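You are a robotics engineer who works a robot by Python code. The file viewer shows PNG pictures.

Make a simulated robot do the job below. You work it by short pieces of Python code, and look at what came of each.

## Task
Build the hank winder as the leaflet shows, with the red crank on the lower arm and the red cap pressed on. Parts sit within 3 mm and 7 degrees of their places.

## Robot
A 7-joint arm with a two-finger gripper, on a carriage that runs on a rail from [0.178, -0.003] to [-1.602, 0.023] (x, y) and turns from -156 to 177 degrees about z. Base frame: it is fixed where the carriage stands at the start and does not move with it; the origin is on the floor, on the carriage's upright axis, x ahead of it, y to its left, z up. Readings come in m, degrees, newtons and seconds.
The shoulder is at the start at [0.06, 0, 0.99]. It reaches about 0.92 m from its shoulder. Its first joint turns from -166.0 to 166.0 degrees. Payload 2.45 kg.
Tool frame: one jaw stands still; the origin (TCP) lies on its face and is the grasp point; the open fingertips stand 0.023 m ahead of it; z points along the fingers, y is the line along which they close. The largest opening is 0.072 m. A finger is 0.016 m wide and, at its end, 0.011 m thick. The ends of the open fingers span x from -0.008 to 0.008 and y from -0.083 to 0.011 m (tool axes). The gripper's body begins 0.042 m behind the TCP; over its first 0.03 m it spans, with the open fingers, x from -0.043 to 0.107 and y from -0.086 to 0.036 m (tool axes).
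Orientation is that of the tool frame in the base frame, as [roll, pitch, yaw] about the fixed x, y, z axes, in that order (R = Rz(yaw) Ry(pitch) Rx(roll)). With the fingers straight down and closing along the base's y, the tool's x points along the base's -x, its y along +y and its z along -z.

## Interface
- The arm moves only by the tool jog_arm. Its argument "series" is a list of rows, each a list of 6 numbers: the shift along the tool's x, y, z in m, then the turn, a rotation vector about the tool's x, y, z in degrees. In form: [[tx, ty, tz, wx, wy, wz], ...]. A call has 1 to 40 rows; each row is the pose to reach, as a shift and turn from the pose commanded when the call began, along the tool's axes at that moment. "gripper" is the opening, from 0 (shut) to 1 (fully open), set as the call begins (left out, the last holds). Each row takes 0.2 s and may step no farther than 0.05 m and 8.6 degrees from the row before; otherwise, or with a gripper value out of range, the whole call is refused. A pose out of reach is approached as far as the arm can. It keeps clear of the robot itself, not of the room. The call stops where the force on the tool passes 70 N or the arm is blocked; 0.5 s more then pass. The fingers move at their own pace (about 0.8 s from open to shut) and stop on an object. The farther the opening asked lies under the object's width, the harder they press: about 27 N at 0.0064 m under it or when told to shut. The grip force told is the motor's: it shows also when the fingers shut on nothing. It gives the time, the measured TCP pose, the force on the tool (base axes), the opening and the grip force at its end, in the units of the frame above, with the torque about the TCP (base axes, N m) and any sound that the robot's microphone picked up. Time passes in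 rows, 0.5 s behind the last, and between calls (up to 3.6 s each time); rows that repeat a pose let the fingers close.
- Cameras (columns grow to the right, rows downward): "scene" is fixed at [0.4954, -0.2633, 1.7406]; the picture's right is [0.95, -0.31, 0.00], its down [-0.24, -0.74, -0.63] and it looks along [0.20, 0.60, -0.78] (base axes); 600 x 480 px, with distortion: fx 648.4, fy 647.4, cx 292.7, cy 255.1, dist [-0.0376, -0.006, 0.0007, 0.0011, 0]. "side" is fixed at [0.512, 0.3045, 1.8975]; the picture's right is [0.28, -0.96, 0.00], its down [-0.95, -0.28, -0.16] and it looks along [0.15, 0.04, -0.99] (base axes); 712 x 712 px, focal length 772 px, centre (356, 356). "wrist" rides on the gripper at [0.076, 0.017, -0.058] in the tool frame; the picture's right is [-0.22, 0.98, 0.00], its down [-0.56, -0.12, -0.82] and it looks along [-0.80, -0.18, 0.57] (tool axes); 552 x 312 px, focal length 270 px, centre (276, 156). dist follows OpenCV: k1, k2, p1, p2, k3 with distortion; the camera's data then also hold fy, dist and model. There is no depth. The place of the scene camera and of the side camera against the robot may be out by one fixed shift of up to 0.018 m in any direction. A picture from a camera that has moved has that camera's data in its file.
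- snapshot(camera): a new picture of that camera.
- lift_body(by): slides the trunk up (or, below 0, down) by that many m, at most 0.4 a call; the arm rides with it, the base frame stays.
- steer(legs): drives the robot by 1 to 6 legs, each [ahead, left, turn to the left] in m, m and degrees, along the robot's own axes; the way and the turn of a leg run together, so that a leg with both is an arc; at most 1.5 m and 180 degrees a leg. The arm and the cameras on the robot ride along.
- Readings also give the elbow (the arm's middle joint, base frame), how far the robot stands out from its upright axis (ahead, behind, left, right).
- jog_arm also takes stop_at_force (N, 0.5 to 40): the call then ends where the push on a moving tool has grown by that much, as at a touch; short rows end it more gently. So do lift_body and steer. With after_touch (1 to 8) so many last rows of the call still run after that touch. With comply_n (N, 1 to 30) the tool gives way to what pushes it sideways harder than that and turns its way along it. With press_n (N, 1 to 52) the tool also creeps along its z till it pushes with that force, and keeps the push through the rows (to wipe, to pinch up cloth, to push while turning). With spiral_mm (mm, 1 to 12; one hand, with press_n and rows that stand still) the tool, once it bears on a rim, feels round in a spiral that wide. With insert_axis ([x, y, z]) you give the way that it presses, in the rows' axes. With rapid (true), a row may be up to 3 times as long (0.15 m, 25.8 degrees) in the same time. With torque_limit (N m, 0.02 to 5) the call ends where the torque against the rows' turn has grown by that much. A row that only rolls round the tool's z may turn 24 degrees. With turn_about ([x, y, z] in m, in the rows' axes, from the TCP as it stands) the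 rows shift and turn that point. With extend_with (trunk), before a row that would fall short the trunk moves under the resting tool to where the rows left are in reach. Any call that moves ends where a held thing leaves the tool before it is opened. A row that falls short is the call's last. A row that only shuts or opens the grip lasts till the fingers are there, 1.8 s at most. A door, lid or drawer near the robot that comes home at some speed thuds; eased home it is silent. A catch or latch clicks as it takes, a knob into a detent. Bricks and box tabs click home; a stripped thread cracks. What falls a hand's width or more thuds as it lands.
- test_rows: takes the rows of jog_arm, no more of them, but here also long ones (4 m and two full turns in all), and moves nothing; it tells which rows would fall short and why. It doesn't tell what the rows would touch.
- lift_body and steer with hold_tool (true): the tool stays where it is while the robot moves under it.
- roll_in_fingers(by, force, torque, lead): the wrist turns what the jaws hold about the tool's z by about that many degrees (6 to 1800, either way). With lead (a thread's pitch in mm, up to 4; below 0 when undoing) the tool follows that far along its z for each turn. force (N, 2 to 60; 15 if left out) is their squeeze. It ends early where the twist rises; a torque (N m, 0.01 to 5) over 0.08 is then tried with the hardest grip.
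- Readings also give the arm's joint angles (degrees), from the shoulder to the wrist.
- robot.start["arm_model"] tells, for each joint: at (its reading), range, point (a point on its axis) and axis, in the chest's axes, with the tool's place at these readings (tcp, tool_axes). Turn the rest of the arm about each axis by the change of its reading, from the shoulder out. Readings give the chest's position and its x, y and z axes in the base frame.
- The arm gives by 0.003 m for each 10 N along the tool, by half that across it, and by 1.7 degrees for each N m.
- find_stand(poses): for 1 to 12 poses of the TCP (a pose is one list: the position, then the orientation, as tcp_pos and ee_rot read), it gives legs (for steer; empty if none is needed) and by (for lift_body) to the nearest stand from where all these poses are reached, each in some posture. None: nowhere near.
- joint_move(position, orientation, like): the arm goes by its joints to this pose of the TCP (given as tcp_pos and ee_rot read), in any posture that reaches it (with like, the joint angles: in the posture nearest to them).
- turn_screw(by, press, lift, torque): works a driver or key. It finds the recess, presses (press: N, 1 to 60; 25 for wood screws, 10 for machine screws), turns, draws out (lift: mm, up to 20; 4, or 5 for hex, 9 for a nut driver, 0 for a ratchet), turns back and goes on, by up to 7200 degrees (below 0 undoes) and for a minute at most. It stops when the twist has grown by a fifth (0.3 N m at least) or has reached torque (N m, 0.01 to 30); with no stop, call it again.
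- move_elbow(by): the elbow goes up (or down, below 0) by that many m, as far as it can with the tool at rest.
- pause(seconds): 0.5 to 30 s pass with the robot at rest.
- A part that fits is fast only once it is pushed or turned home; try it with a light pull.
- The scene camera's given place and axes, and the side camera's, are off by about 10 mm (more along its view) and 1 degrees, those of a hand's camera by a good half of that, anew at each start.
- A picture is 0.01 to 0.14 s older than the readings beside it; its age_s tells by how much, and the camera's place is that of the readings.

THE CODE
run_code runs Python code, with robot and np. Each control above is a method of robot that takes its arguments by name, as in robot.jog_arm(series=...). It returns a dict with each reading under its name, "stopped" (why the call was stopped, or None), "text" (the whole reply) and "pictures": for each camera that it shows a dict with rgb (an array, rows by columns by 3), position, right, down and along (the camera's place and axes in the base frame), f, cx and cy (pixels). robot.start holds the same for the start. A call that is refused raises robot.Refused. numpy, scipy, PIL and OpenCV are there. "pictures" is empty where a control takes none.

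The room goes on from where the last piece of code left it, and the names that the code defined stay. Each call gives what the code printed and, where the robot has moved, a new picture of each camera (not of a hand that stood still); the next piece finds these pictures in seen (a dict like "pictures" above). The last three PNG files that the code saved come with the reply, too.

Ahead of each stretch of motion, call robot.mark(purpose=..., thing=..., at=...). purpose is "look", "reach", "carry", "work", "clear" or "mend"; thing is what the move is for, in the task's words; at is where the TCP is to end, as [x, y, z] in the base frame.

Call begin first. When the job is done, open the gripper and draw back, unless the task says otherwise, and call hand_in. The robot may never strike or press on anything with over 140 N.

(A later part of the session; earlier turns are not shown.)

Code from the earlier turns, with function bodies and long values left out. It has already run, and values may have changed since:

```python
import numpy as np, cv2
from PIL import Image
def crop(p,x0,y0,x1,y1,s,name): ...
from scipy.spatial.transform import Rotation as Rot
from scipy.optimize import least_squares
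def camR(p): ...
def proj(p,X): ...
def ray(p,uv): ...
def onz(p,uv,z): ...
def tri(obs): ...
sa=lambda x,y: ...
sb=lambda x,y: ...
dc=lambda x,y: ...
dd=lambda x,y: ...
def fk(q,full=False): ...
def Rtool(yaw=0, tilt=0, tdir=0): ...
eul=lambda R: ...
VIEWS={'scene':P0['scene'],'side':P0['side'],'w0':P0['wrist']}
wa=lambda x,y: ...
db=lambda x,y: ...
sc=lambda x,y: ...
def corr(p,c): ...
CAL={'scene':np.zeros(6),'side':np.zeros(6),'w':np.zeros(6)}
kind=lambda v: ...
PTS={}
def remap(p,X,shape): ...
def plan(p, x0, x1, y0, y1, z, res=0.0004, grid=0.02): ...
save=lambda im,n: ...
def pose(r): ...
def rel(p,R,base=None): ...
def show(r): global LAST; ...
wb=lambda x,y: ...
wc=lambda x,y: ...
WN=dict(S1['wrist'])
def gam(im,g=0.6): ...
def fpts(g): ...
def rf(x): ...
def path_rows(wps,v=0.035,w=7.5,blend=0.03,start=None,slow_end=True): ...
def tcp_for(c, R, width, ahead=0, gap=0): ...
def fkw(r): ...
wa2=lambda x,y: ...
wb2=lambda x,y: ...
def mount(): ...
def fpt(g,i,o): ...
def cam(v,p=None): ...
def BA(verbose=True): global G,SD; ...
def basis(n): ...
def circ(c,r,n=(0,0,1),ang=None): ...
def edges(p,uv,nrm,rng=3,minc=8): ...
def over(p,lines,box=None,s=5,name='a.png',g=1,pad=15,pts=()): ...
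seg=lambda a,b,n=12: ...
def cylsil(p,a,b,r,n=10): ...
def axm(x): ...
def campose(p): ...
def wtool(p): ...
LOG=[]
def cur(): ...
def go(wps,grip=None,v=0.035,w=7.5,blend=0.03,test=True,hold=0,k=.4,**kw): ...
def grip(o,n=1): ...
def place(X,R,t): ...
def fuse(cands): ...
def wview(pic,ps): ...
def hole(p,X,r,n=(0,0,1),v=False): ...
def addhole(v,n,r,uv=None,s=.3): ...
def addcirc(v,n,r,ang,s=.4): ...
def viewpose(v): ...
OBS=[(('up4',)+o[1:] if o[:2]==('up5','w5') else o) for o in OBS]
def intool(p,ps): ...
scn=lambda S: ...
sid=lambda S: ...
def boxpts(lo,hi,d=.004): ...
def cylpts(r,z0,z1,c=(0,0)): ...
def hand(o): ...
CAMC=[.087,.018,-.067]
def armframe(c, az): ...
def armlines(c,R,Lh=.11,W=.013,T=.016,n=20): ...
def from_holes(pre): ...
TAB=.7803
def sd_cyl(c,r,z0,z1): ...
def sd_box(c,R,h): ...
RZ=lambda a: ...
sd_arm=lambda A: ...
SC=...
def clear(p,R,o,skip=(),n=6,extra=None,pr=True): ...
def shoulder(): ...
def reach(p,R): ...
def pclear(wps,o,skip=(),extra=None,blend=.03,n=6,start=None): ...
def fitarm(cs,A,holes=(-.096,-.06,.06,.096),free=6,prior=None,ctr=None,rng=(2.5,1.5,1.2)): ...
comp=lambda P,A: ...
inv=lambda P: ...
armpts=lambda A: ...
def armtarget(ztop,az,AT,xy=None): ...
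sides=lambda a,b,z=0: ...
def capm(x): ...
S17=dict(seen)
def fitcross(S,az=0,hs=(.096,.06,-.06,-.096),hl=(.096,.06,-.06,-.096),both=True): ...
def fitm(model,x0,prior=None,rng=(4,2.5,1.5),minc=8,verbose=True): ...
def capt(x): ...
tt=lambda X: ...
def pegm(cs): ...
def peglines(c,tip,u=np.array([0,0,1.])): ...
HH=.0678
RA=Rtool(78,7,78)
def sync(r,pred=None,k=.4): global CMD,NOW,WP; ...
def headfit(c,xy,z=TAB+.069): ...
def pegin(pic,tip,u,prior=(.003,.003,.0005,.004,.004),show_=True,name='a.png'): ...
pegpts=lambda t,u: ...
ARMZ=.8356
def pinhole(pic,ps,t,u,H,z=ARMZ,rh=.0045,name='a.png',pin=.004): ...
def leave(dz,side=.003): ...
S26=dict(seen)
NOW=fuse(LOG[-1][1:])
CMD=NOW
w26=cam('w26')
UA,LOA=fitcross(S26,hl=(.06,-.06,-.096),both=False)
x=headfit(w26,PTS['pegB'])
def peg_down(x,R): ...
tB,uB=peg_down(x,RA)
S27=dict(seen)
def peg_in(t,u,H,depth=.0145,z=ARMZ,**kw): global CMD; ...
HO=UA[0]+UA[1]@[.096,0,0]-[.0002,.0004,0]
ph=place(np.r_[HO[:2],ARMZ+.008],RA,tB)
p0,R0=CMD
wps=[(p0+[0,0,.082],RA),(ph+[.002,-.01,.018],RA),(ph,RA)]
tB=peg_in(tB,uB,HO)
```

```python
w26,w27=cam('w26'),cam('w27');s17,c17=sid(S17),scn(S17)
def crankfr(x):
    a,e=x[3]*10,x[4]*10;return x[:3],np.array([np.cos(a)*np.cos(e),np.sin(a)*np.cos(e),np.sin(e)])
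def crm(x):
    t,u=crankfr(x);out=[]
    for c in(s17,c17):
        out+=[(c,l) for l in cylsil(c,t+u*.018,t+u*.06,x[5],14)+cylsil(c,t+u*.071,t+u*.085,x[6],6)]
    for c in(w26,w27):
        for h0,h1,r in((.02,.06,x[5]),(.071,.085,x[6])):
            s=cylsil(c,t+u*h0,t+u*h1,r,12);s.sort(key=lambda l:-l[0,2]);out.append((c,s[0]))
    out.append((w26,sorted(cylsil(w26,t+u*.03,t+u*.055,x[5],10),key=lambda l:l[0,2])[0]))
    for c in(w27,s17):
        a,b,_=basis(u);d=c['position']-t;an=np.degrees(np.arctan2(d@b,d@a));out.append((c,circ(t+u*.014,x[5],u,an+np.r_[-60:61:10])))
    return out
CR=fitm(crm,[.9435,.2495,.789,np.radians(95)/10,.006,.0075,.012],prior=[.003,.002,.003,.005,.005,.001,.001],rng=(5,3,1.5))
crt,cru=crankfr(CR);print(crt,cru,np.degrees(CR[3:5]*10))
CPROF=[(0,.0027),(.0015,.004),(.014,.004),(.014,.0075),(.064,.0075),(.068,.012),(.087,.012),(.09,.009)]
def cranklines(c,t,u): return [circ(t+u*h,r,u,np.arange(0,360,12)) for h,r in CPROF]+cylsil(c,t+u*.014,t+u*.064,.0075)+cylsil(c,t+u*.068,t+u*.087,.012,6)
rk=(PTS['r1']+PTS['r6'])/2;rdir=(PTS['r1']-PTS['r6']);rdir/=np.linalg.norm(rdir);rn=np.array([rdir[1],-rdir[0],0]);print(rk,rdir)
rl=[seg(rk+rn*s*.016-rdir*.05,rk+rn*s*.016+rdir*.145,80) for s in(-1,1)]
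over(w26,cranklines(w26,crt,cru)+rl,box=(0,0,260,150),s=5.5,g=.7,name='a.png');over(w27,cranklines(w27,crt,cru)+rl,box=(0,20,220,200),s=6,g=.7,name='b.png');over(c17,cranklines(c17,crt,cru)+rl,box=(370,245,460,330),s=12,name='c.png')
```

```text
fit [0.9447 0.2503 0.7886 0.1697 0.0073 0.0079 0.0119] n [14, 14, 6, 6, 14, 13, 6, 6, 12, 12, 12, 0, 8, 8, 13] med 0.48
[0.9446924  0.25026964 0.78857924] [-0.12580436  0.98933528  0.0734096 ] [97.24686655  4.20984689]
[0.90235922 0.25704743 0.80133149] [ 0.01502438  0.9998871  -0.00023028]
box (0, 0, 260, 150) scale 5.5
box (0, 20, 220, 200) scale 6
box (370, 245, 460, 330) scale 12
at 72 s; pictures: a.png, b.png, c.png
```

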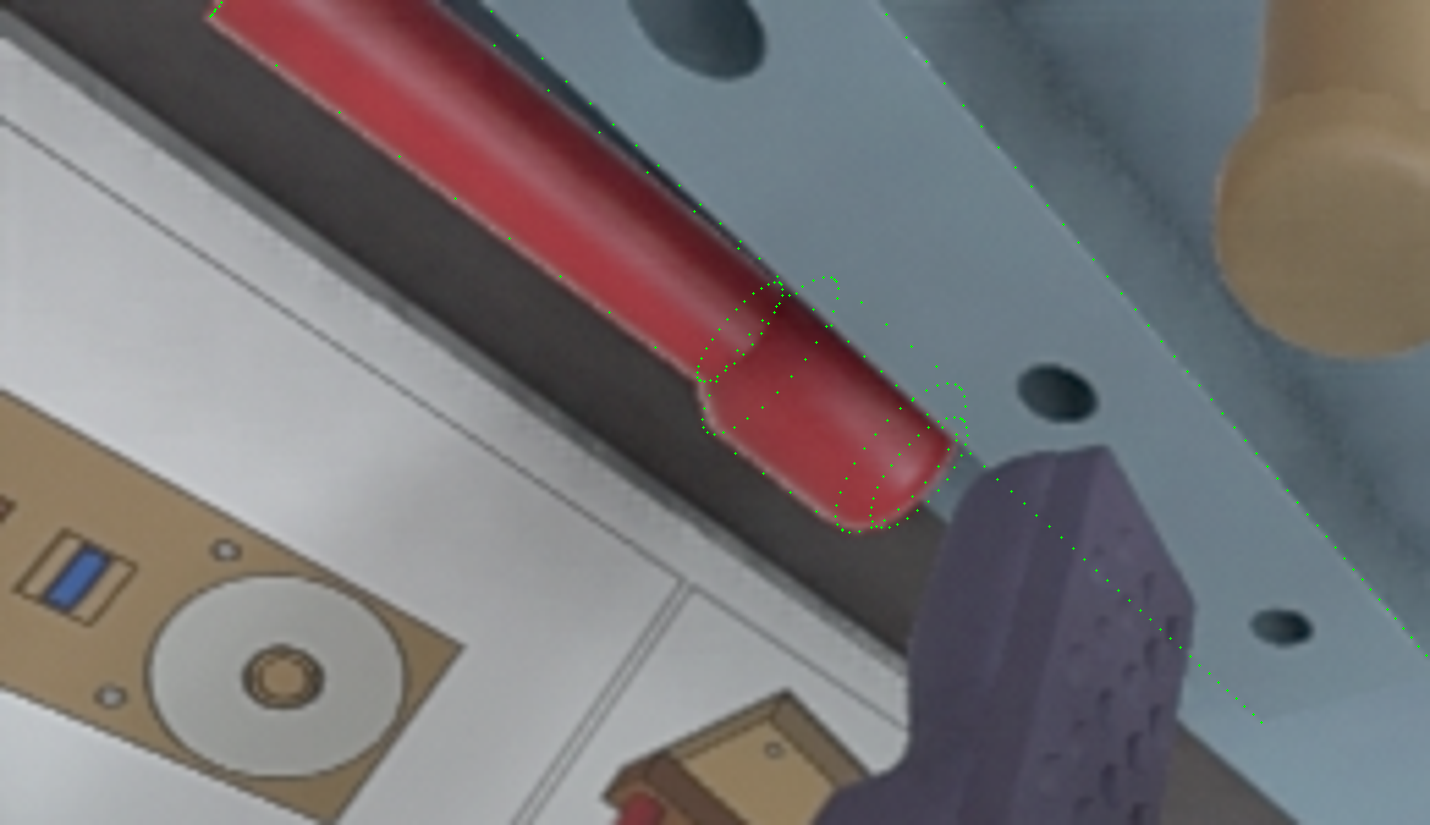

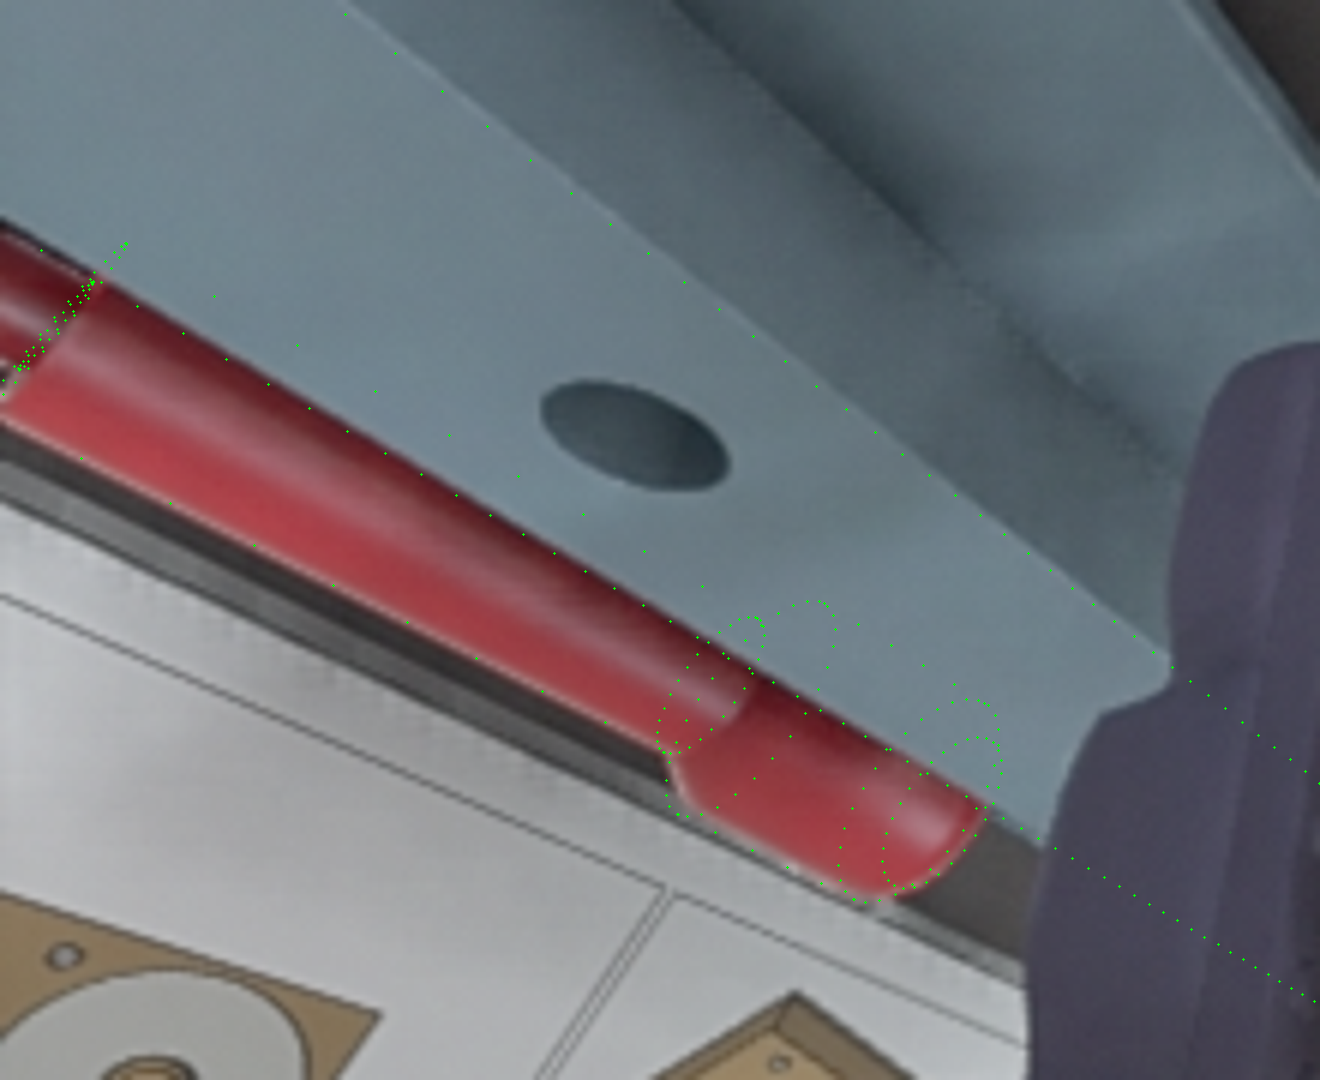

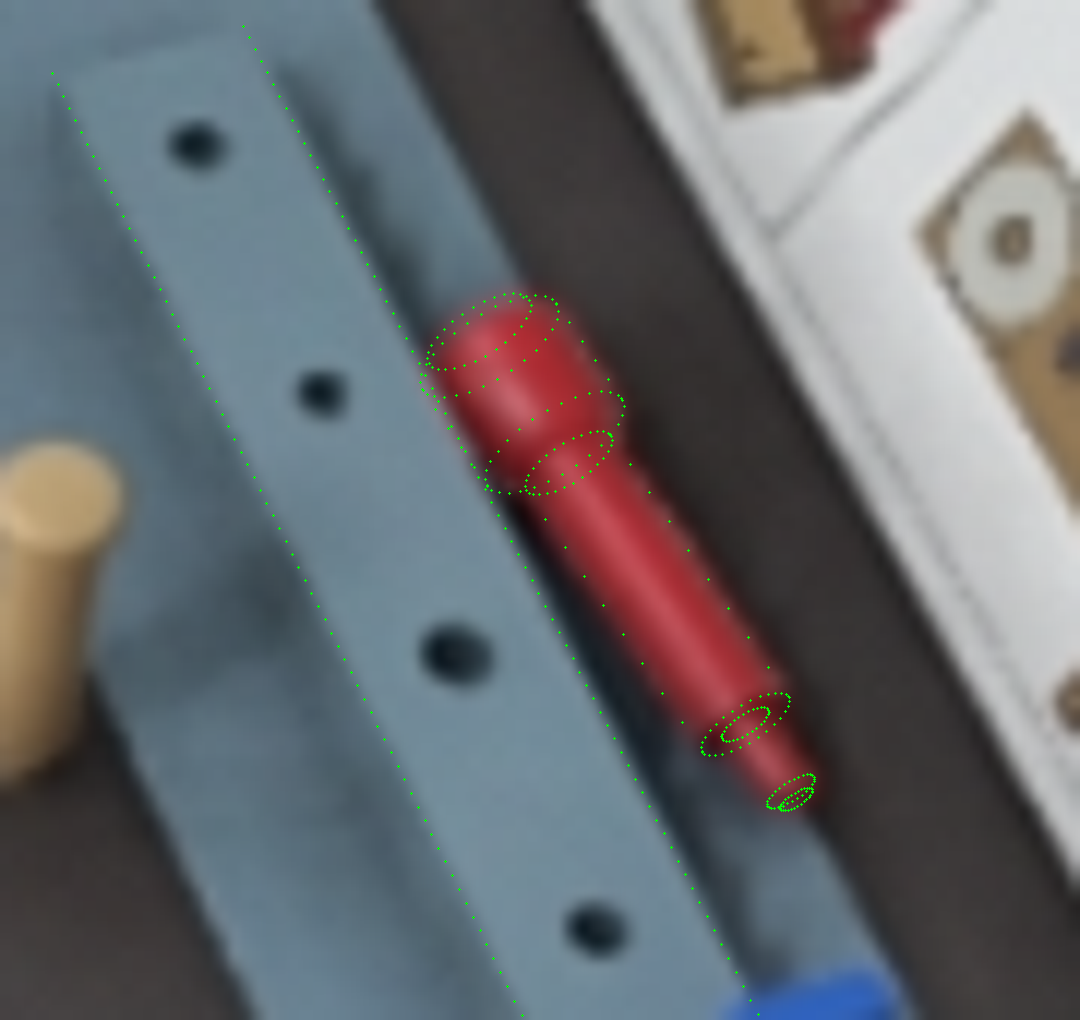

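```python
w0,w1,w2,w14=cam('w0'),cam('w1'),cam('w2'),cam('w14')
ims=[]
for c in(w0,w1,w2,w14,c17,s17):
    q=proj(c,[.903,.181,.828])[0];x0,y0=int(q[0])-22,int(q[1])-32;print(x0,y0)
    ims.append(np.array(Image.fromarray(gam(c['rgb'],.7)[y0:y0+64,x0:x0+44]).resize((44*11,64*11),Image.BICUBIC)))
save(np.vstack([np.hstack(ims[:3]),np.hstack(ims[3:])]),'a.png')
cw=cam('w',WN)
for uv in[(308,62),(313,67),(319,80),(323,97),(325,117),(331,135),(336,170),(342,210),(347,235)]:
    d=ray(cw,uv);print(uv,[(cw['position']+d*(xx-cw['position'][0])/d[0]).round(4) for xx in(.004,0)])
```

```text
474 120
236 86
169 185
120 113
413 306
489 201
(308, 62) [array([0.004 , 0.0095, 0.0277]), array([0.    , 0.0094, 0.0332])]
(313, 67) [array([0.004 , 0.011 , 0.0244]), array([0.    , 0.011 , 0.0297])]
(319, 80) [array([0.004 , 0.0125, 0.0171]), array([0.    , 0.0126, 0.0219])]
(323, 97) [array([0.004 , 0.013 , 0.0088]), array([0.    , 0.0131, 0.013 ])]
(325, 117) [array([0.004 , 0.0128, 0.0003]), array([0.    , 0.0129, 0.0039])]
(331, 135) [array([ 0.004 ,  0.0138, -0.0068]), array([ 0.    ,  0.0139, -0.0036])]
(336, 170) [array([ 0.004 ,  0.0138, -0.0185]), array([ 0.    ,  0.0139, -0.016 ])]
(342, 210) [array([ 0.004 ,  0.0138, -0.0295]), array([ 0.    ,  0.0139, -0.0278])]
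(347, 235) [array([ 0.004 ,  0.0141, -0.0354]), array([ 0.    ,  0.0142, -0.0341])]
at 72 s; pictures: a.png
```

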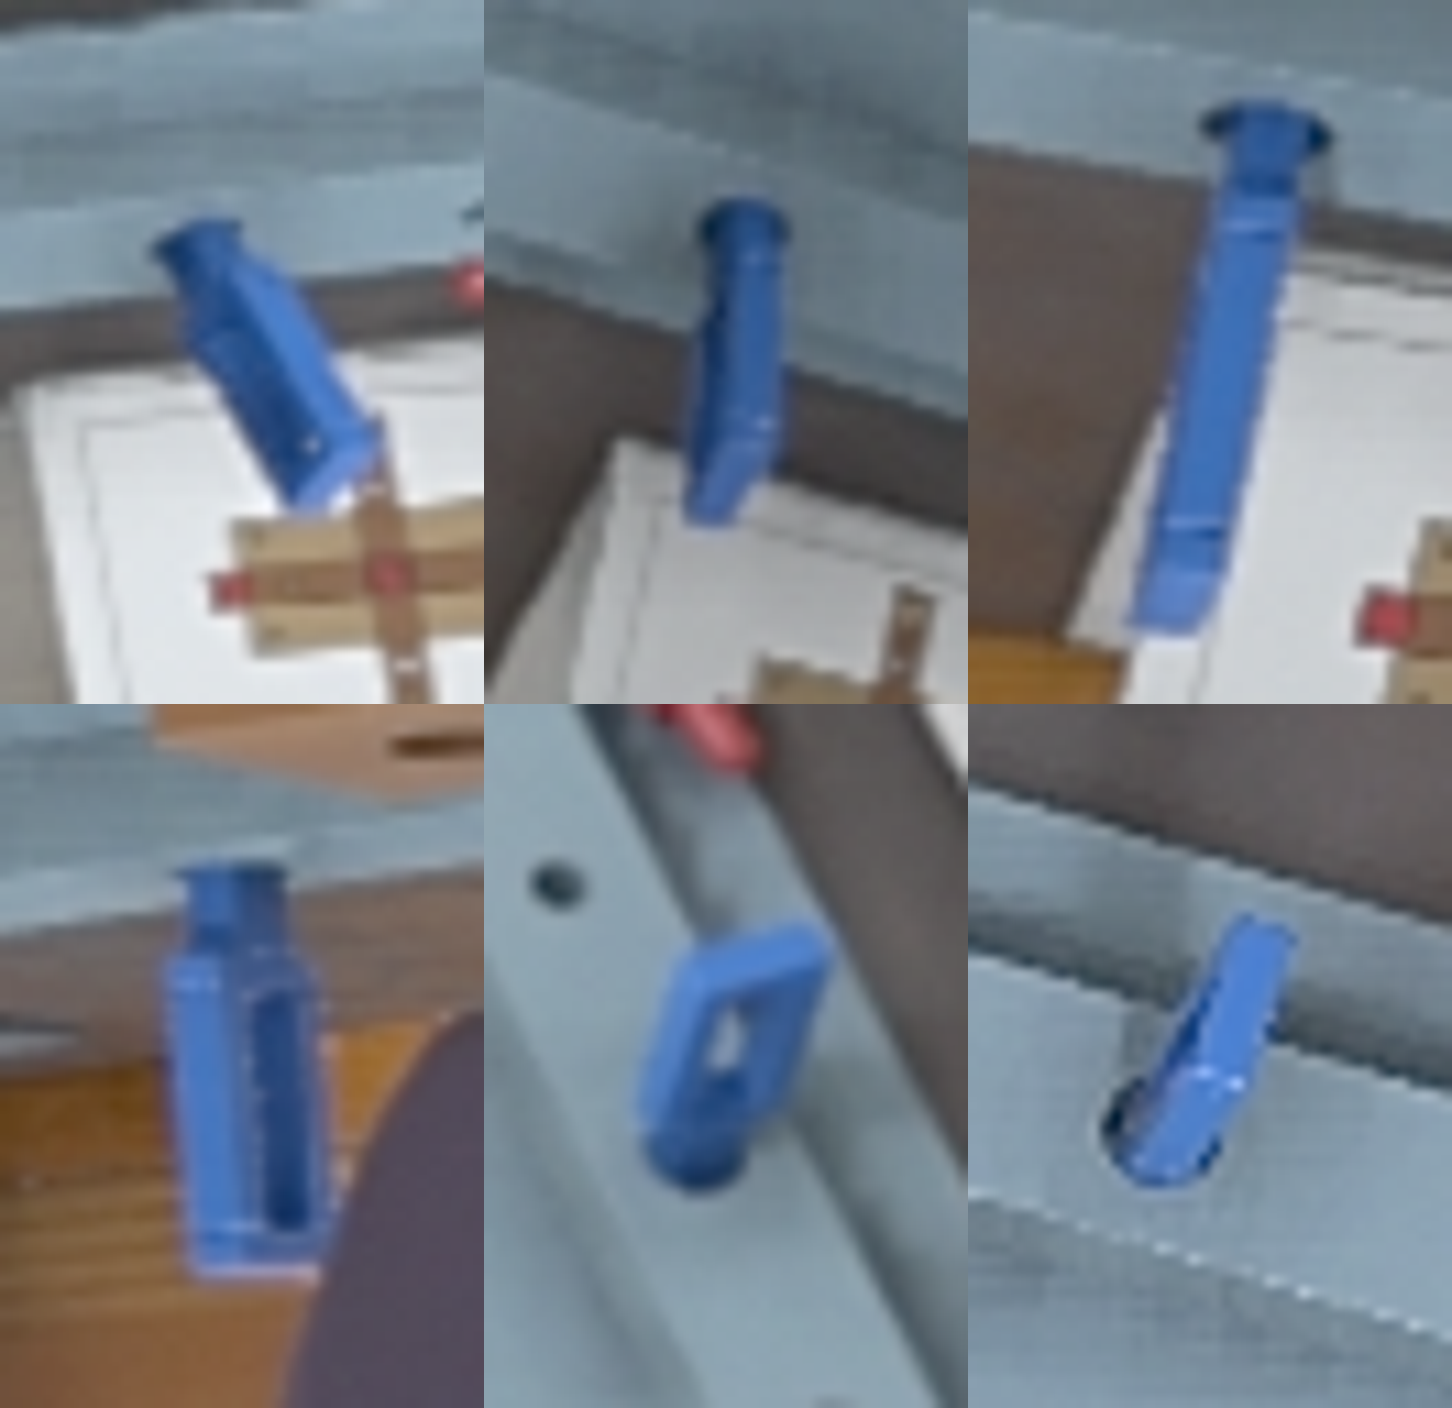

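```python
gn=tri([(w0,(506.7,159.5)),(w1,(260.4,124.6)),(w2,(189.4,237)),(c17,(431.7,330.2)),(s17,(512.1,235))]);print(gn)
gf=tri([(w0,(502,165.9)),(w1,(256.5,133.5)),(w2,(187.4,242.3)),(c17,(443.7,327)),(s17,(516.3,221.1))]);print(gf)
gl=tri([(w2,(169+(1260-968)/11,185+196/11)),(w14,(120+197/11,113+(955-704)/11)),(w1,(236+(752-484)/11,86+240/11))]);print(gl)
gh=tri([(w2,(169+(1267-968)/11,185+130/11)),(w1,(236+(745-484)/11,86+230/11)),(s17,(489+(1162-968)/11,201+(1132-704)/11))]);print(gh)
gt=(gn[0]+gf[0])/2
SC['guide']=sd_box(np.r_[gt[:2],(gt[2]+.80)/2],RZ(0),[.0125,.005,(gt[2]-.80)/2])
SC['rack']=sd_box(np.r_[rk[:2]+[0,.001],.7915],RZ(-.86),[.016,.144,.0098])
SC['tray']=sd_box(np.array([.9052,.391,.781]),RZ(-.86),[.045,.275,.001])
SC.pop('crank',None)
def hand(o):
    f=np.vstack([boxpts([-.008,0,.017],[.008,.011,.023],.002),boxpts([-.008,0,-.005],[.008,.013,.017],.003),boxpts([-.009,0,-.042],[.009,.0145,-.005])])
    m=f*[1,-1,1]+[0,-o,0]
    Rc=camR(WN);cb=np.array(CAMC)+boxpts([-.013]*3,[.013]*3)@Rc
    br=np.vstack([seg(np.array(CAMC)+d,np.array([.035,.008,-.09])+d,10) for d in([0,.006,.005],[0,-.006,.005],[0,.006,-.008],[0,-.006,-.008])])
    return {'fix':f,'mov':m,'block':boxpts([-.022,-.086,-.078],[.022,.036,-.042],.006),'flange':cylpts(.043,-.115,-.068),'cam':np.vstack([cb,br]),'wrist':cylpts(.062,-.24,-.115)}
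def Rlean(yaw,th,ph):  # th: lean about tool y (+: camera down), ph: fingers lean to the moving finger's side
    R=Rtool(yaw,th,yaw);return Rot.from_rotvec(np.array([np.cos(np.radians(yaw)),np.sin(np.radians(yaw)),0])*np.radians(-ph)).as_matrix()@R
print(Rlean(90,0,10)[:,2])
for yw in(97,104):
  for th in(0,-5,-10):
    for ph_ in(8,10):
        R=Rlean(yw,th,ph_);p=tcp_for(crt+cru*.0035,R,.008,.019,.002);print(yw,th,ph_,p.round(4),end='');clear(p,R,.018,n=4,skip=['table'])
```

```text
(array([0.8907673 , 0.18234614, 0.85471304]), [array([-0.06,  0.59]), array([0.18, 1.09]), array([ 0.34, -1.21]), array([-0.26,  0.82]), array([-0.33,  0.32])])
(array([0.91189305, 0.1823953 , 0.85558151]), [array([-0.03,  0.29]), array([-0.14,  0.11]), array([-0.18, -0.3 ]), array([-0.24,  0.21]), array([-0.5 , -0.13])])
(array([0.89290191, 0.1816021 , 0.81316403]), [array([-0.23, -0.19]), array([-0.54, -0.38]), array([0.31, 0.63])])
(array([0.90089406, 0.18204354, 0.8016493 ]), [array([0.14, 0.07]), array([-0.11, -0.04]), array([-0.02, -0.02])])
[ 0.17364818 -0.         -0.98480775]
97 0 8 [0.9357 0.2527 0.8068]  reach 0.7207 [(0.5, 'fix', 'tray'), (4.2, 'fix', 'rack'), (5.7, 'cam', 'guide'), (7.6, 'block', 'leaflet')]
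97 0 10 [0.9351 0.2526 0.8065]  reach 0.7139 [(-0.1, 'fix', 'tray'), (3.7, 'fix', 'rack'), (5.3, 'cam', 'guide'), (8.9, 'mov', 'tray')]
97 -5 8 [0.9355 0.2543 0.8067]  reach 0.7242 [(-0.2, 'fix', 'tray'), (4.0, 'fix', 'rack'), (4.4, 'cam', 'guide'), (8.4, 'mov', 'tray')]
97 -5 10 [0.9349 0.2543 0.8064]  reach 0.7175 [(-0.7, 'fix', 'tray'), (3.3, 'fix', 'rack'), (3.9, 'cam', 'guide'), (8.7, 'mov', 'tray')]
97 -10 8 [0.9354 0.256  0.8065]  reach 0.7283 [(-0.8, 'fix', 'tray'), (3.7, 'fix', 'rack'), (8.3, 'mov', 'tray'), (8.8, 'cam', 'guide')]
97 -10 10 [0.9348 0.2559 0.8062]  reach 0.7217 [(-1.0, 'fix', 'tray'), (3.2, 'fix', 'rack'), (7.1, 'cam', 'guide'), (8.6, 'mov', 'tray')]
104 0 8 [0.9359 0.2517 0.8068]  reach 0.7202 [(0.5, 'fix', 'tray'), (3.8, 'fix', 'rack'), (6.8, 'block', 'leaflet'), (7.6, 'mov', 'tray')]
104 0 10 [0.9353 0.2515 0.8065]  reach 0.7133 [(-0.1, 'fix', 'tray'), (3.3, 'fix', 'rack'), (7.9, 'mov', 'tray'), (8.7, 'cam', 'guide')]
104 -5 8 [0.9355 0.2533 0.8067]  reach 0.7215 [(-0.2, 'fix', 'tray'), (3.5, 'fix', 'rack'), (7.4, 'mov', 'tray'), (8.3, 'cam', 'guide')]
104 -5 10 [0.9349 0.2531 0.8064]  reach 0.7147 [(-0.7, 'fix', 'tray'), (2.7, 'fix', 'rack'), (6.9, 'cam', 'guide'), (7.7, 'mov', 'tray')]
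104 -10 8 [0.9352 0.2549 0.8065]  reach 0.7234 [(-0.8, 'fix', 'tray'), (2.9, 'fix', 'rack'), (7.2, 'mov', 'tray'), (9.0, 'cam', 'guide')]
104 -10 10 [0.9346 0.2547 0.8062]  reach 0.7167 [(-1.0, 'fix', 'tray'), (2.4, 'fix', 'rack'), (7.3, 'cam', 'guide'), (7.5, 'mov', 'tray')]
at 72 s; pictures: none, as the robot has not moved
```

```python
RK=Rlean(99,-3,10);pK=tcp_for(crt+cru*.0035,RK,.008,.0195,.002);print(pK);clear(pK,RK,.018,n=9);
wps=leave(.066)+[(pK+[-.022,.012,.115],RK),(pK+[0,0,.04],RK)]
pclear(wps,.028,blend=[.002,.018,.03],n=8)
print(robot.test_rows(series=[rel(*w) for w in wps]+[rel(pK,RK)])['text'])
robot.mark(purpose='clear',thing='peg',at=list(wps[1][0]))
grip(.028)
robot.mark(purpose='reach',thing='red crank',at=list(pK))
r=go(wps,blend=[.002,.018,.03],v=.035)
```

```text
[0.93491647 0.25328697 0.80697172]
  reach 0.7153 [(0.0, 'fix', 'tray'), (1.7, 'fix', 'table'), (3.4, 'fix', 'rack'), (5.5, 'cam', 'guide'), (6.8, 'mov', 'table'), (8.7, 'mov', 'tray'), (12.2, 'block', 'leaflet'), (14.6, 'mov', 'leaflet'), (31.4, 'flange', 'guide')]
  path: reach 0.7161 [(2.7, 'fix', 'peg2'), (5.9, 'mov', 'peg2'), (15.6, 'fix', 'up'), (15.7, 'mov', 'up'), (22.5, 'fix', 'rack'), (23.6, 'block', 'peg2'), (27.1, 'mov', 'leaflet'), (32.2, 'block', 'leaflet')]
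every row is in reach
{'t': 72.2, 'stopped': None, 'tcp_pos': [0.8117, 0.4283, 0.8727], 'ee_rot': [-179.8, 7.3, -102.1], 'force': [-0.8, -0.3, 0.7], 'ft_torque': [-0.01, -0.02, 0.01], 'opening': 0.0273, 'grip_force': 0.0, 'joint angles': [-2.5, 63.3, -13.2, 50.2, -1.9, 74.4, -74.5]}
  > mean force: [-0.3, -0.19, 0.12]
  > joints allow a turn about the tool's z of: [280.0, -110.0]
  now [0.8116 0.4285 0.8719] err mm [0.2 0.4 0.7] deg [ 0.01 -0.01  0.02] spread [1.9 1.  1.3]
{'t': 74.9, 'stopped': None, 'tcp_pos': [0.9363, 0.2538, 0.8471], 'ee_rot': [-170.3, -3.0, -81.3], 'force': [0.4, 0.4, -0.8], 'ft_torque': [0.02, 0.01, 0.0], 'opening': 0.0273, 'grip_force': 0.1, 'joint angles': [12.9, 71.1, -13.5, 37.3, -11.7, 74.4, -104.4]}
  > joints allow a turn about the tool's z of: [300.0, -70.0]
  now [0.9346 0.2536 0.8471] err mm [-0.5  0.5  0.2] deg [-0.13  0.25  0.21] spread [2.  1.5 0.7]
at 75 s; pictures: scene, wrist, side
```

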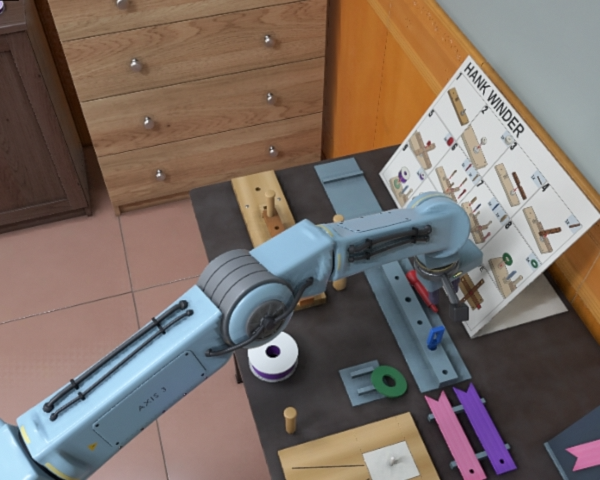

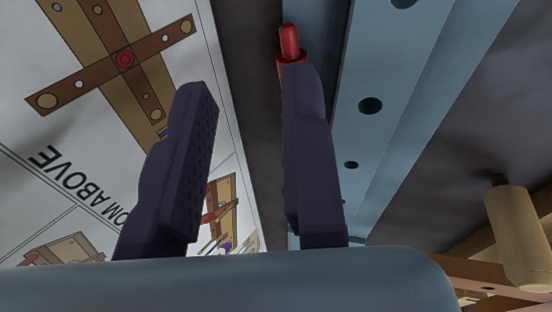

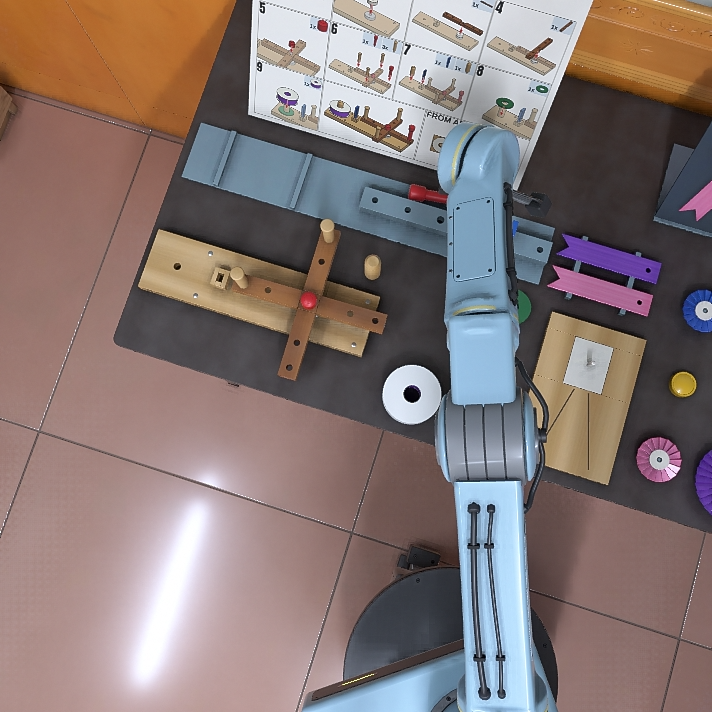

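```python
S29=dict(seen);VIEWS['w29']=wview(S29['wrist'],NOW);w29=cam('w29')
for n,uv,r_ in[('r1',(352,165),.0045),('r2',(370,105),.0045)]: addhole('w29',n,r_,uv)
te=[seg([.9502-.015*(.391-y0),y0,.782],[.9502-.015*(.391-y1),y1,.782],40) for y0,y1 in[(.2,.4)]]
over(w29,cranklines(w29,crt,cru)+rl+te,box=(230,0,430,130),s=7,g=.7)
x=fitm(lambda x:[(w29,l) for l in cylsil(w29,crt+cru*.002+[x[0],0,0],crt+cru*.012+[x[0],0,0],.004)],[0.],prior=[.002])
```

```text
w29 r1 [351.3 165.1] [ 12.8 -36.5] r 4.4
w29 r2 [370.  106.3] [ 20.3 -59.1] r 5.5
box (230, 0, 430, 130) scale 7
fit [-0.0014] n [10, 10] med 0.64
at 75 s; pictures: a.png
```

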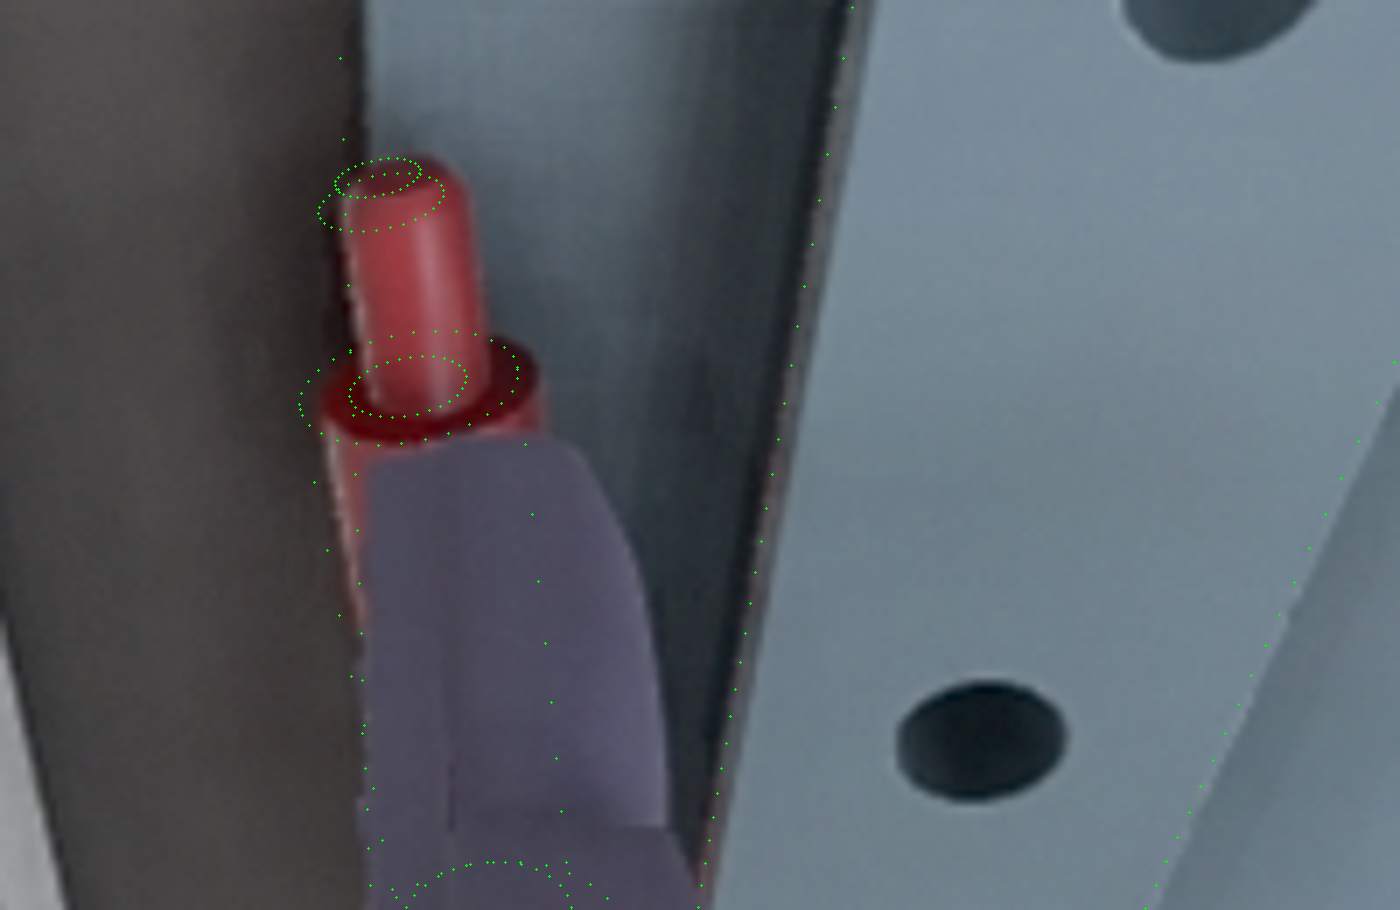

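```python
OBS=[(({'r1':'r2','r2':'r3'}[o[0]],)+o[1:] if o[1]=='w29' else o) for o in OBS]
for o in OBS[-2:]: print(o[0],onz(w29,o[2],PTS[o[0]][2])-PTS[o[0]])
CMD=(NOW[0]+[.0013,0,0],NOW[1])
pK2=pK+[.0005,0,.0005]
r=go([(pK2+[0,0,.02],RK),(pK2,RK)],grip=.018,v=.01,stop_at_force=4)
ti=inv(NOW);over(wtool(WP),cranklines(wtool(WP),ti[0]+ti[1]@crt,ti[1]@cru),box=(200,30,360,170),s=7,g=.7);print('pin in tool',ti[0]+ti[1]@(crt+cru*.005))
```

```text
r2 [-0.00088851 -0.00062018  0.        ]
r3 [-0.00082935 -0.00057173  0.        ]
{'t': 77.3, 'stopped': "stopped in row 6: the force on the tool changed by as much as was asked; the commanded pose now lies on the row's line, as far along as the tool got", 'tcp_pos': [0.9355, 0.2539, 0.81], 'ee_rot': [-170.3, -3.0, -81.3], 'force': [0.3, 0.1, 0.4], 'ft_torque': [0.01, 0.04, 0.01], 'opening': 0.0184, 'grip_force': 0.0, 'joint angles': [13.1, 73.7, -12.7, 38.2, -10.7, 70.0, -102.7]}
  > joints allow a turn about the tool's z of: [300.0, -80.0]
  > stopped in row 6: the force on the tool changed by as much as was asked; the commanded pose now lies on the row's line, as far along as the tool got
  now [0.9353 0.2537 0.8097] to target mm [-0.2  0.5  2.2]
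box (200, 30, 360, 170) scale 7
pin in tool [-0.00121314 -0.0053025   0.02192066]
at 77 s; pictures: scene, wrist, side, a.png
```

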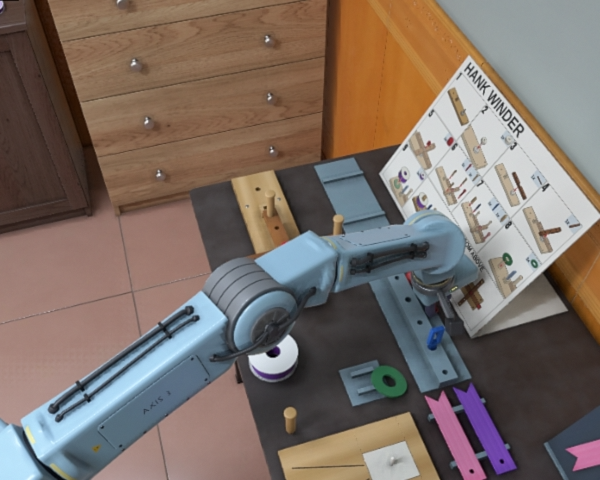

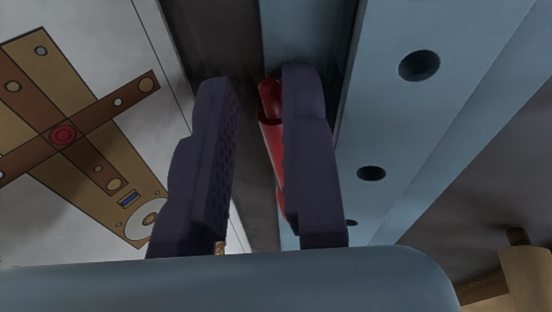

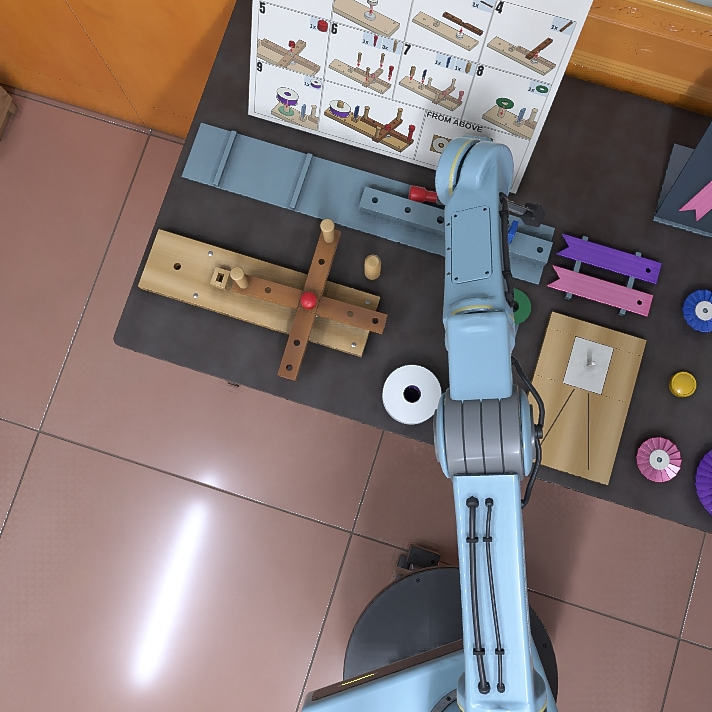

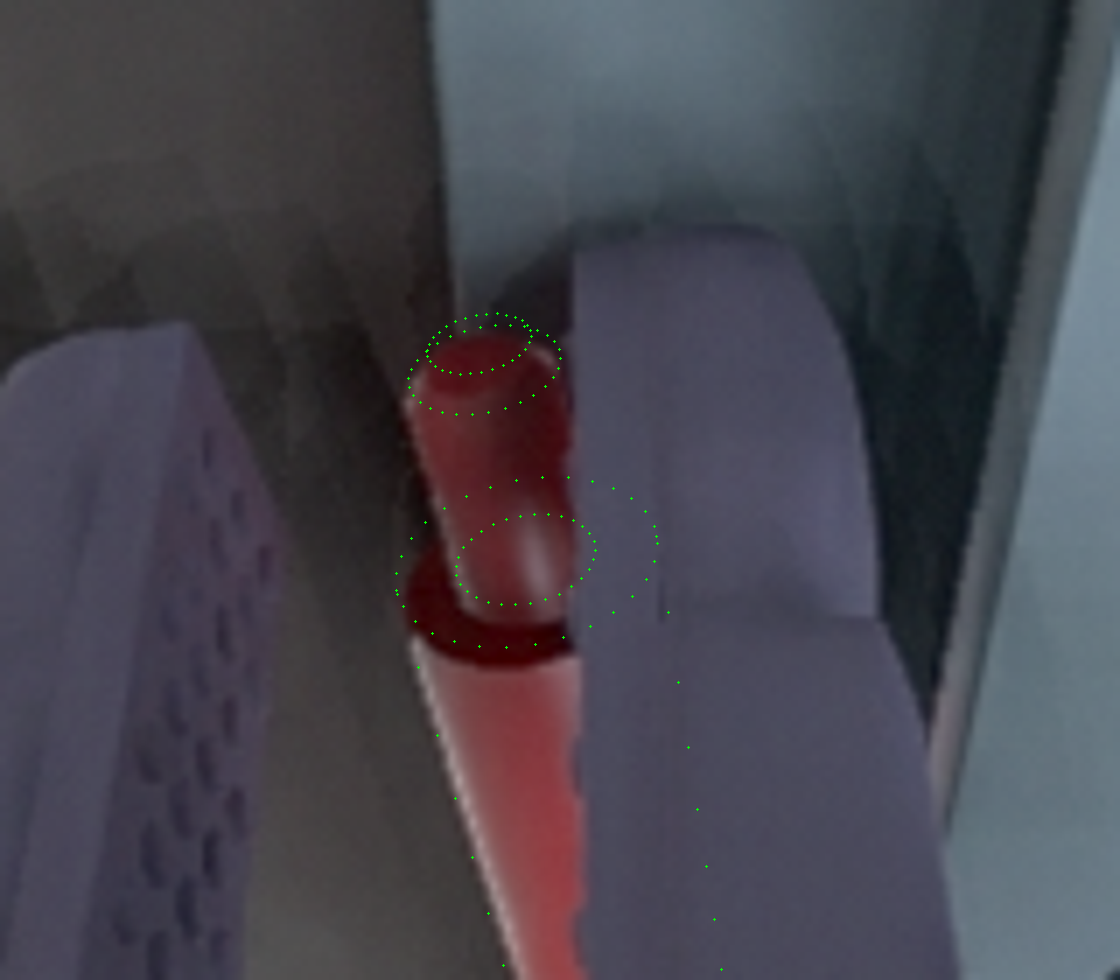

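```python
S30=dict(seen);VIEWS['w30']=wview(S30['wrist'],NOW);w30=cam('w30')
for n,uv,r_ in[('r3',(371,173),.0055),('r4',(419,66),.0045)]: addhole('w30',n,r_,uv)
def refine(v,names=None,sig=(.0012,.002)):
    ob=[o for o in OBS if o[1]==v];base=VIEWS[v]
    def f(x): c=corr(corr(base,x),CAL['w']);return np.r_[np.concatenate([(proj(c,PTS[o[0]])[0]-o[2])/.5 for o in ob]),x[:3]/sig[0],x[3:]/sig[1]]
    s=least_squares(f,np.zeros(6),x_scale=.001);return campose(corr(base,s.x))
ps=refine('w30');print(ps[0],NOW[0]);clear(*ps,.018,n=5)
ct=wtool(S30['wrist']);ti=inv(ps);t0,u0=ti[0]+ti[1]@crt,ti[1]@cru;print('pin',t0+u0*.005)
```

```text
w30 r3 [370.9 173.8] [0.  2.3] r 5.6
w30 r4 [418.5  66.8] [0.2 4.4] r 4.7
[0.93547792 0.25292086 0.80910233] [0.93525029 0.25374102 0.80968891]
  reach 0.7165 [(2.2, 'fix', 'tray'), (3.9, 'fix', 'table'), (4.1, 'fix', 'rack'), (7.2, 'cam', 'guide'), (8.8, 'mov', 'table')]
pin [-0.0020261  -0.00530969  0.02128256]
at 77 s; pictures: none, as the robot has not moved
```

```python
p0,R0=CMD
r=go([(p0+[0.0003,0,-.0016],R0)],v=.005,k=0)
if abs(r['force'][2])<10: grip(0.0)
ct=wtool(WP);ti=inv(NOW);over(ct,cranklines(ct,ti[0]+ti[1]@crt,ti[1]@cru),box=(200,30,360,170),s=7,g=.7)
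```

```text
{'t': 77.8, 'stopped': None, 'tcp_pos': [0.9359, 0.2539, 0.81], 'ee_rot': [-170.2, -3.0, -81.3], 'force': [-0.3, 0.0, 4.3], 'ft_torque': [0.02, 0.04, 0.02], 'opening': 0.0184, 'grip_force': 0.1, 'joint angles': [13.2, 73.9, -12.7, 37.9, -10.7, 70.1, -102.7]}
  > joints allow a turn about the tool's z of: [300.0, -80.0]
  now [0.9356 0.2535 0.8091] err mm [ 0.1 -0.5  1.2] deg [ 0.03 -0.06 -0.02] spread [1.2 1.9 1.1]
{'t': 78.7, 'stopped': None, 'tcp_pos': [0.9357, 0.2526, 0.8096], 'ee_rot': [-169.7, -2.9, -81.5], 'force': [-0.1, 0.0, 3.1], 'ft_torque': [0.01, -0.02, -0.07], 'opening': 0.0081, 'grip_force': 27.0, 'joint angles': [13.2, 73.7, -12.7, 38.2, -10.5, 69.6, -102.4]}
  > mean force: [0.21, 0.42, 3.8]
  > joints allow a turn about the tool's z of: [300.0, -80.0]
  now [0.9355 0.2528 0.8093] err mm [-0.1 -1.2  1.5] deg [ 0.19 -0.38 -0.23] spread [0.4 1.4 1.2]
box (200, 30, 360, 170) scale 7
at 79 s; pictures: scene, wrist, side, a.png
```

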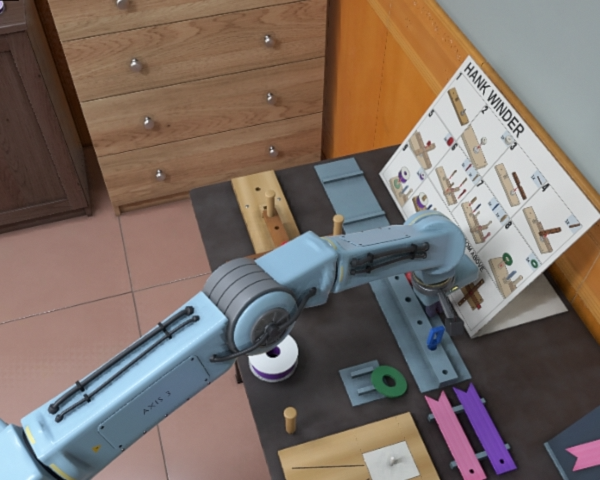

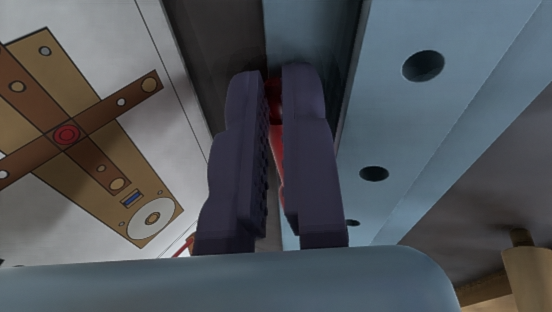

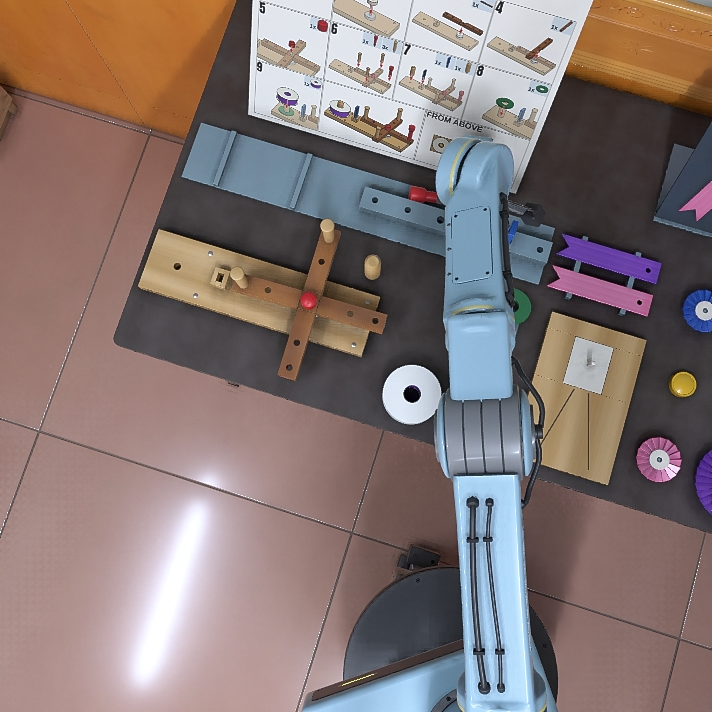

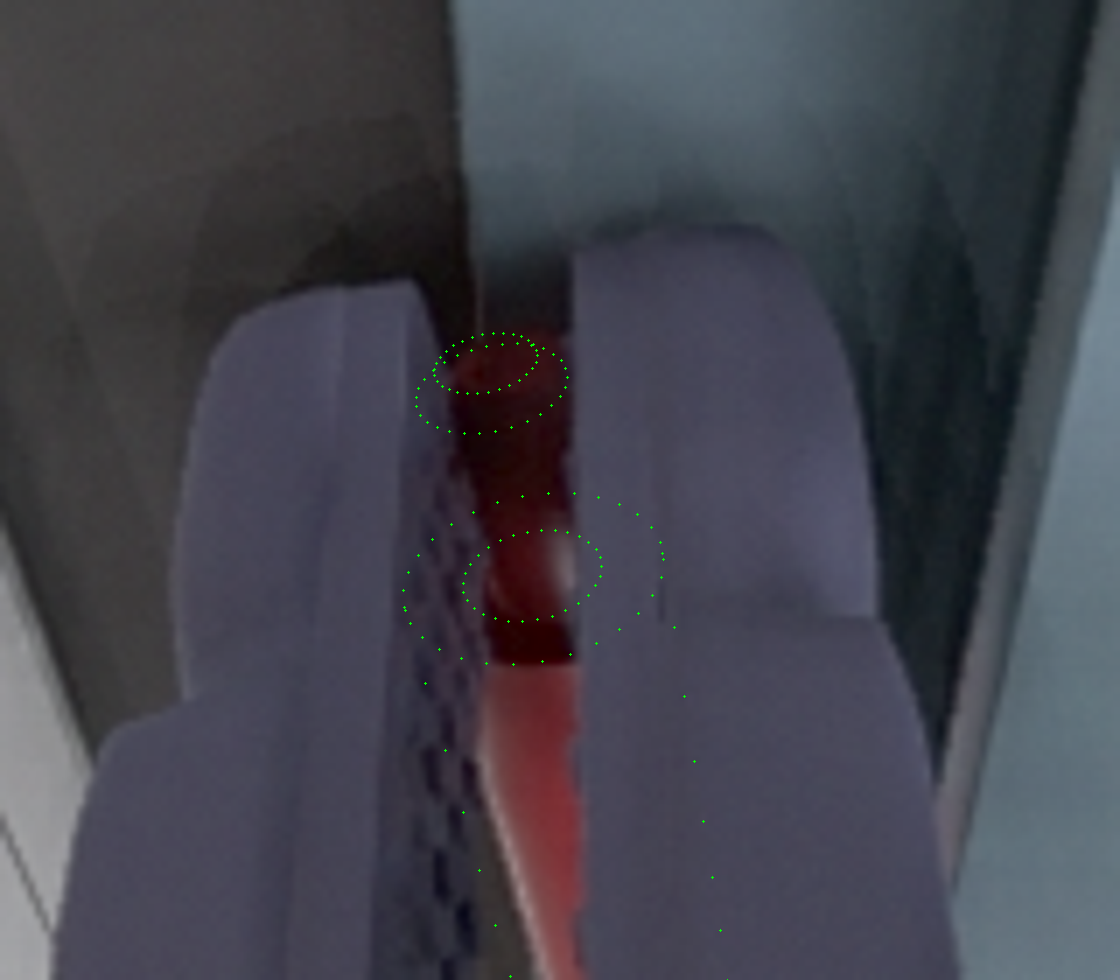

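```python
S31=dict(seen);PS31=NOW
ti=inv(NOW);tK=ti[0]+ti[1]@crt;uK=ti[1]@cru;tK[1]=-.004;uK[1]=0;uK/=np.linalg.norm(uK);print(tK,uK)
p0,R0=CMD;R1_=RZ(-2.5)@R0
robot.mark(purpose='carry',thing='red crank',at=[.82,.245,.806])
r=go([(p0+[.001,0,.005],R1_),(p0+[-.002,0,.045],R1_)],v=.012,blend=.002)
ct=wtool(WP);over(ct,cranklines(ct,tK,uK),box=(200,30,360,230),s=6,g=.7)
```

```text
[ 0.00280789 -0.004       0.02208618] [-0.99294731  0.         -0.11855651]
{'t': 80.3, 'stopped': None, 'tcp_pos': [0.9348, 0.2533, 0.8516], 'ee_rot': [-169.9, -2.9, -84.2], 'force': [0.1, -0.5, -0.8], 'ft_torque': [0.0, 0.01, 0.0], 'opening': 0.0081, 'grip_force': 26.8, 'joint angles': [12.7, 70.2, -13.8, 38.3, -11.8, 74.0, -101.3]}
  > joints allow a turn about the tool's z of: [300.0, -80.0]
  now [0.9337 0.2534 0.8527] err mm [ 0.3 -0.5 -0.8] deg [ 0.17 -0.39 -0.43] spread [1.9 0.1 2.2]
box (200, 30, 360, 230) scale 6
at 80 s; pictures: scene, wrist, side, a.png
```

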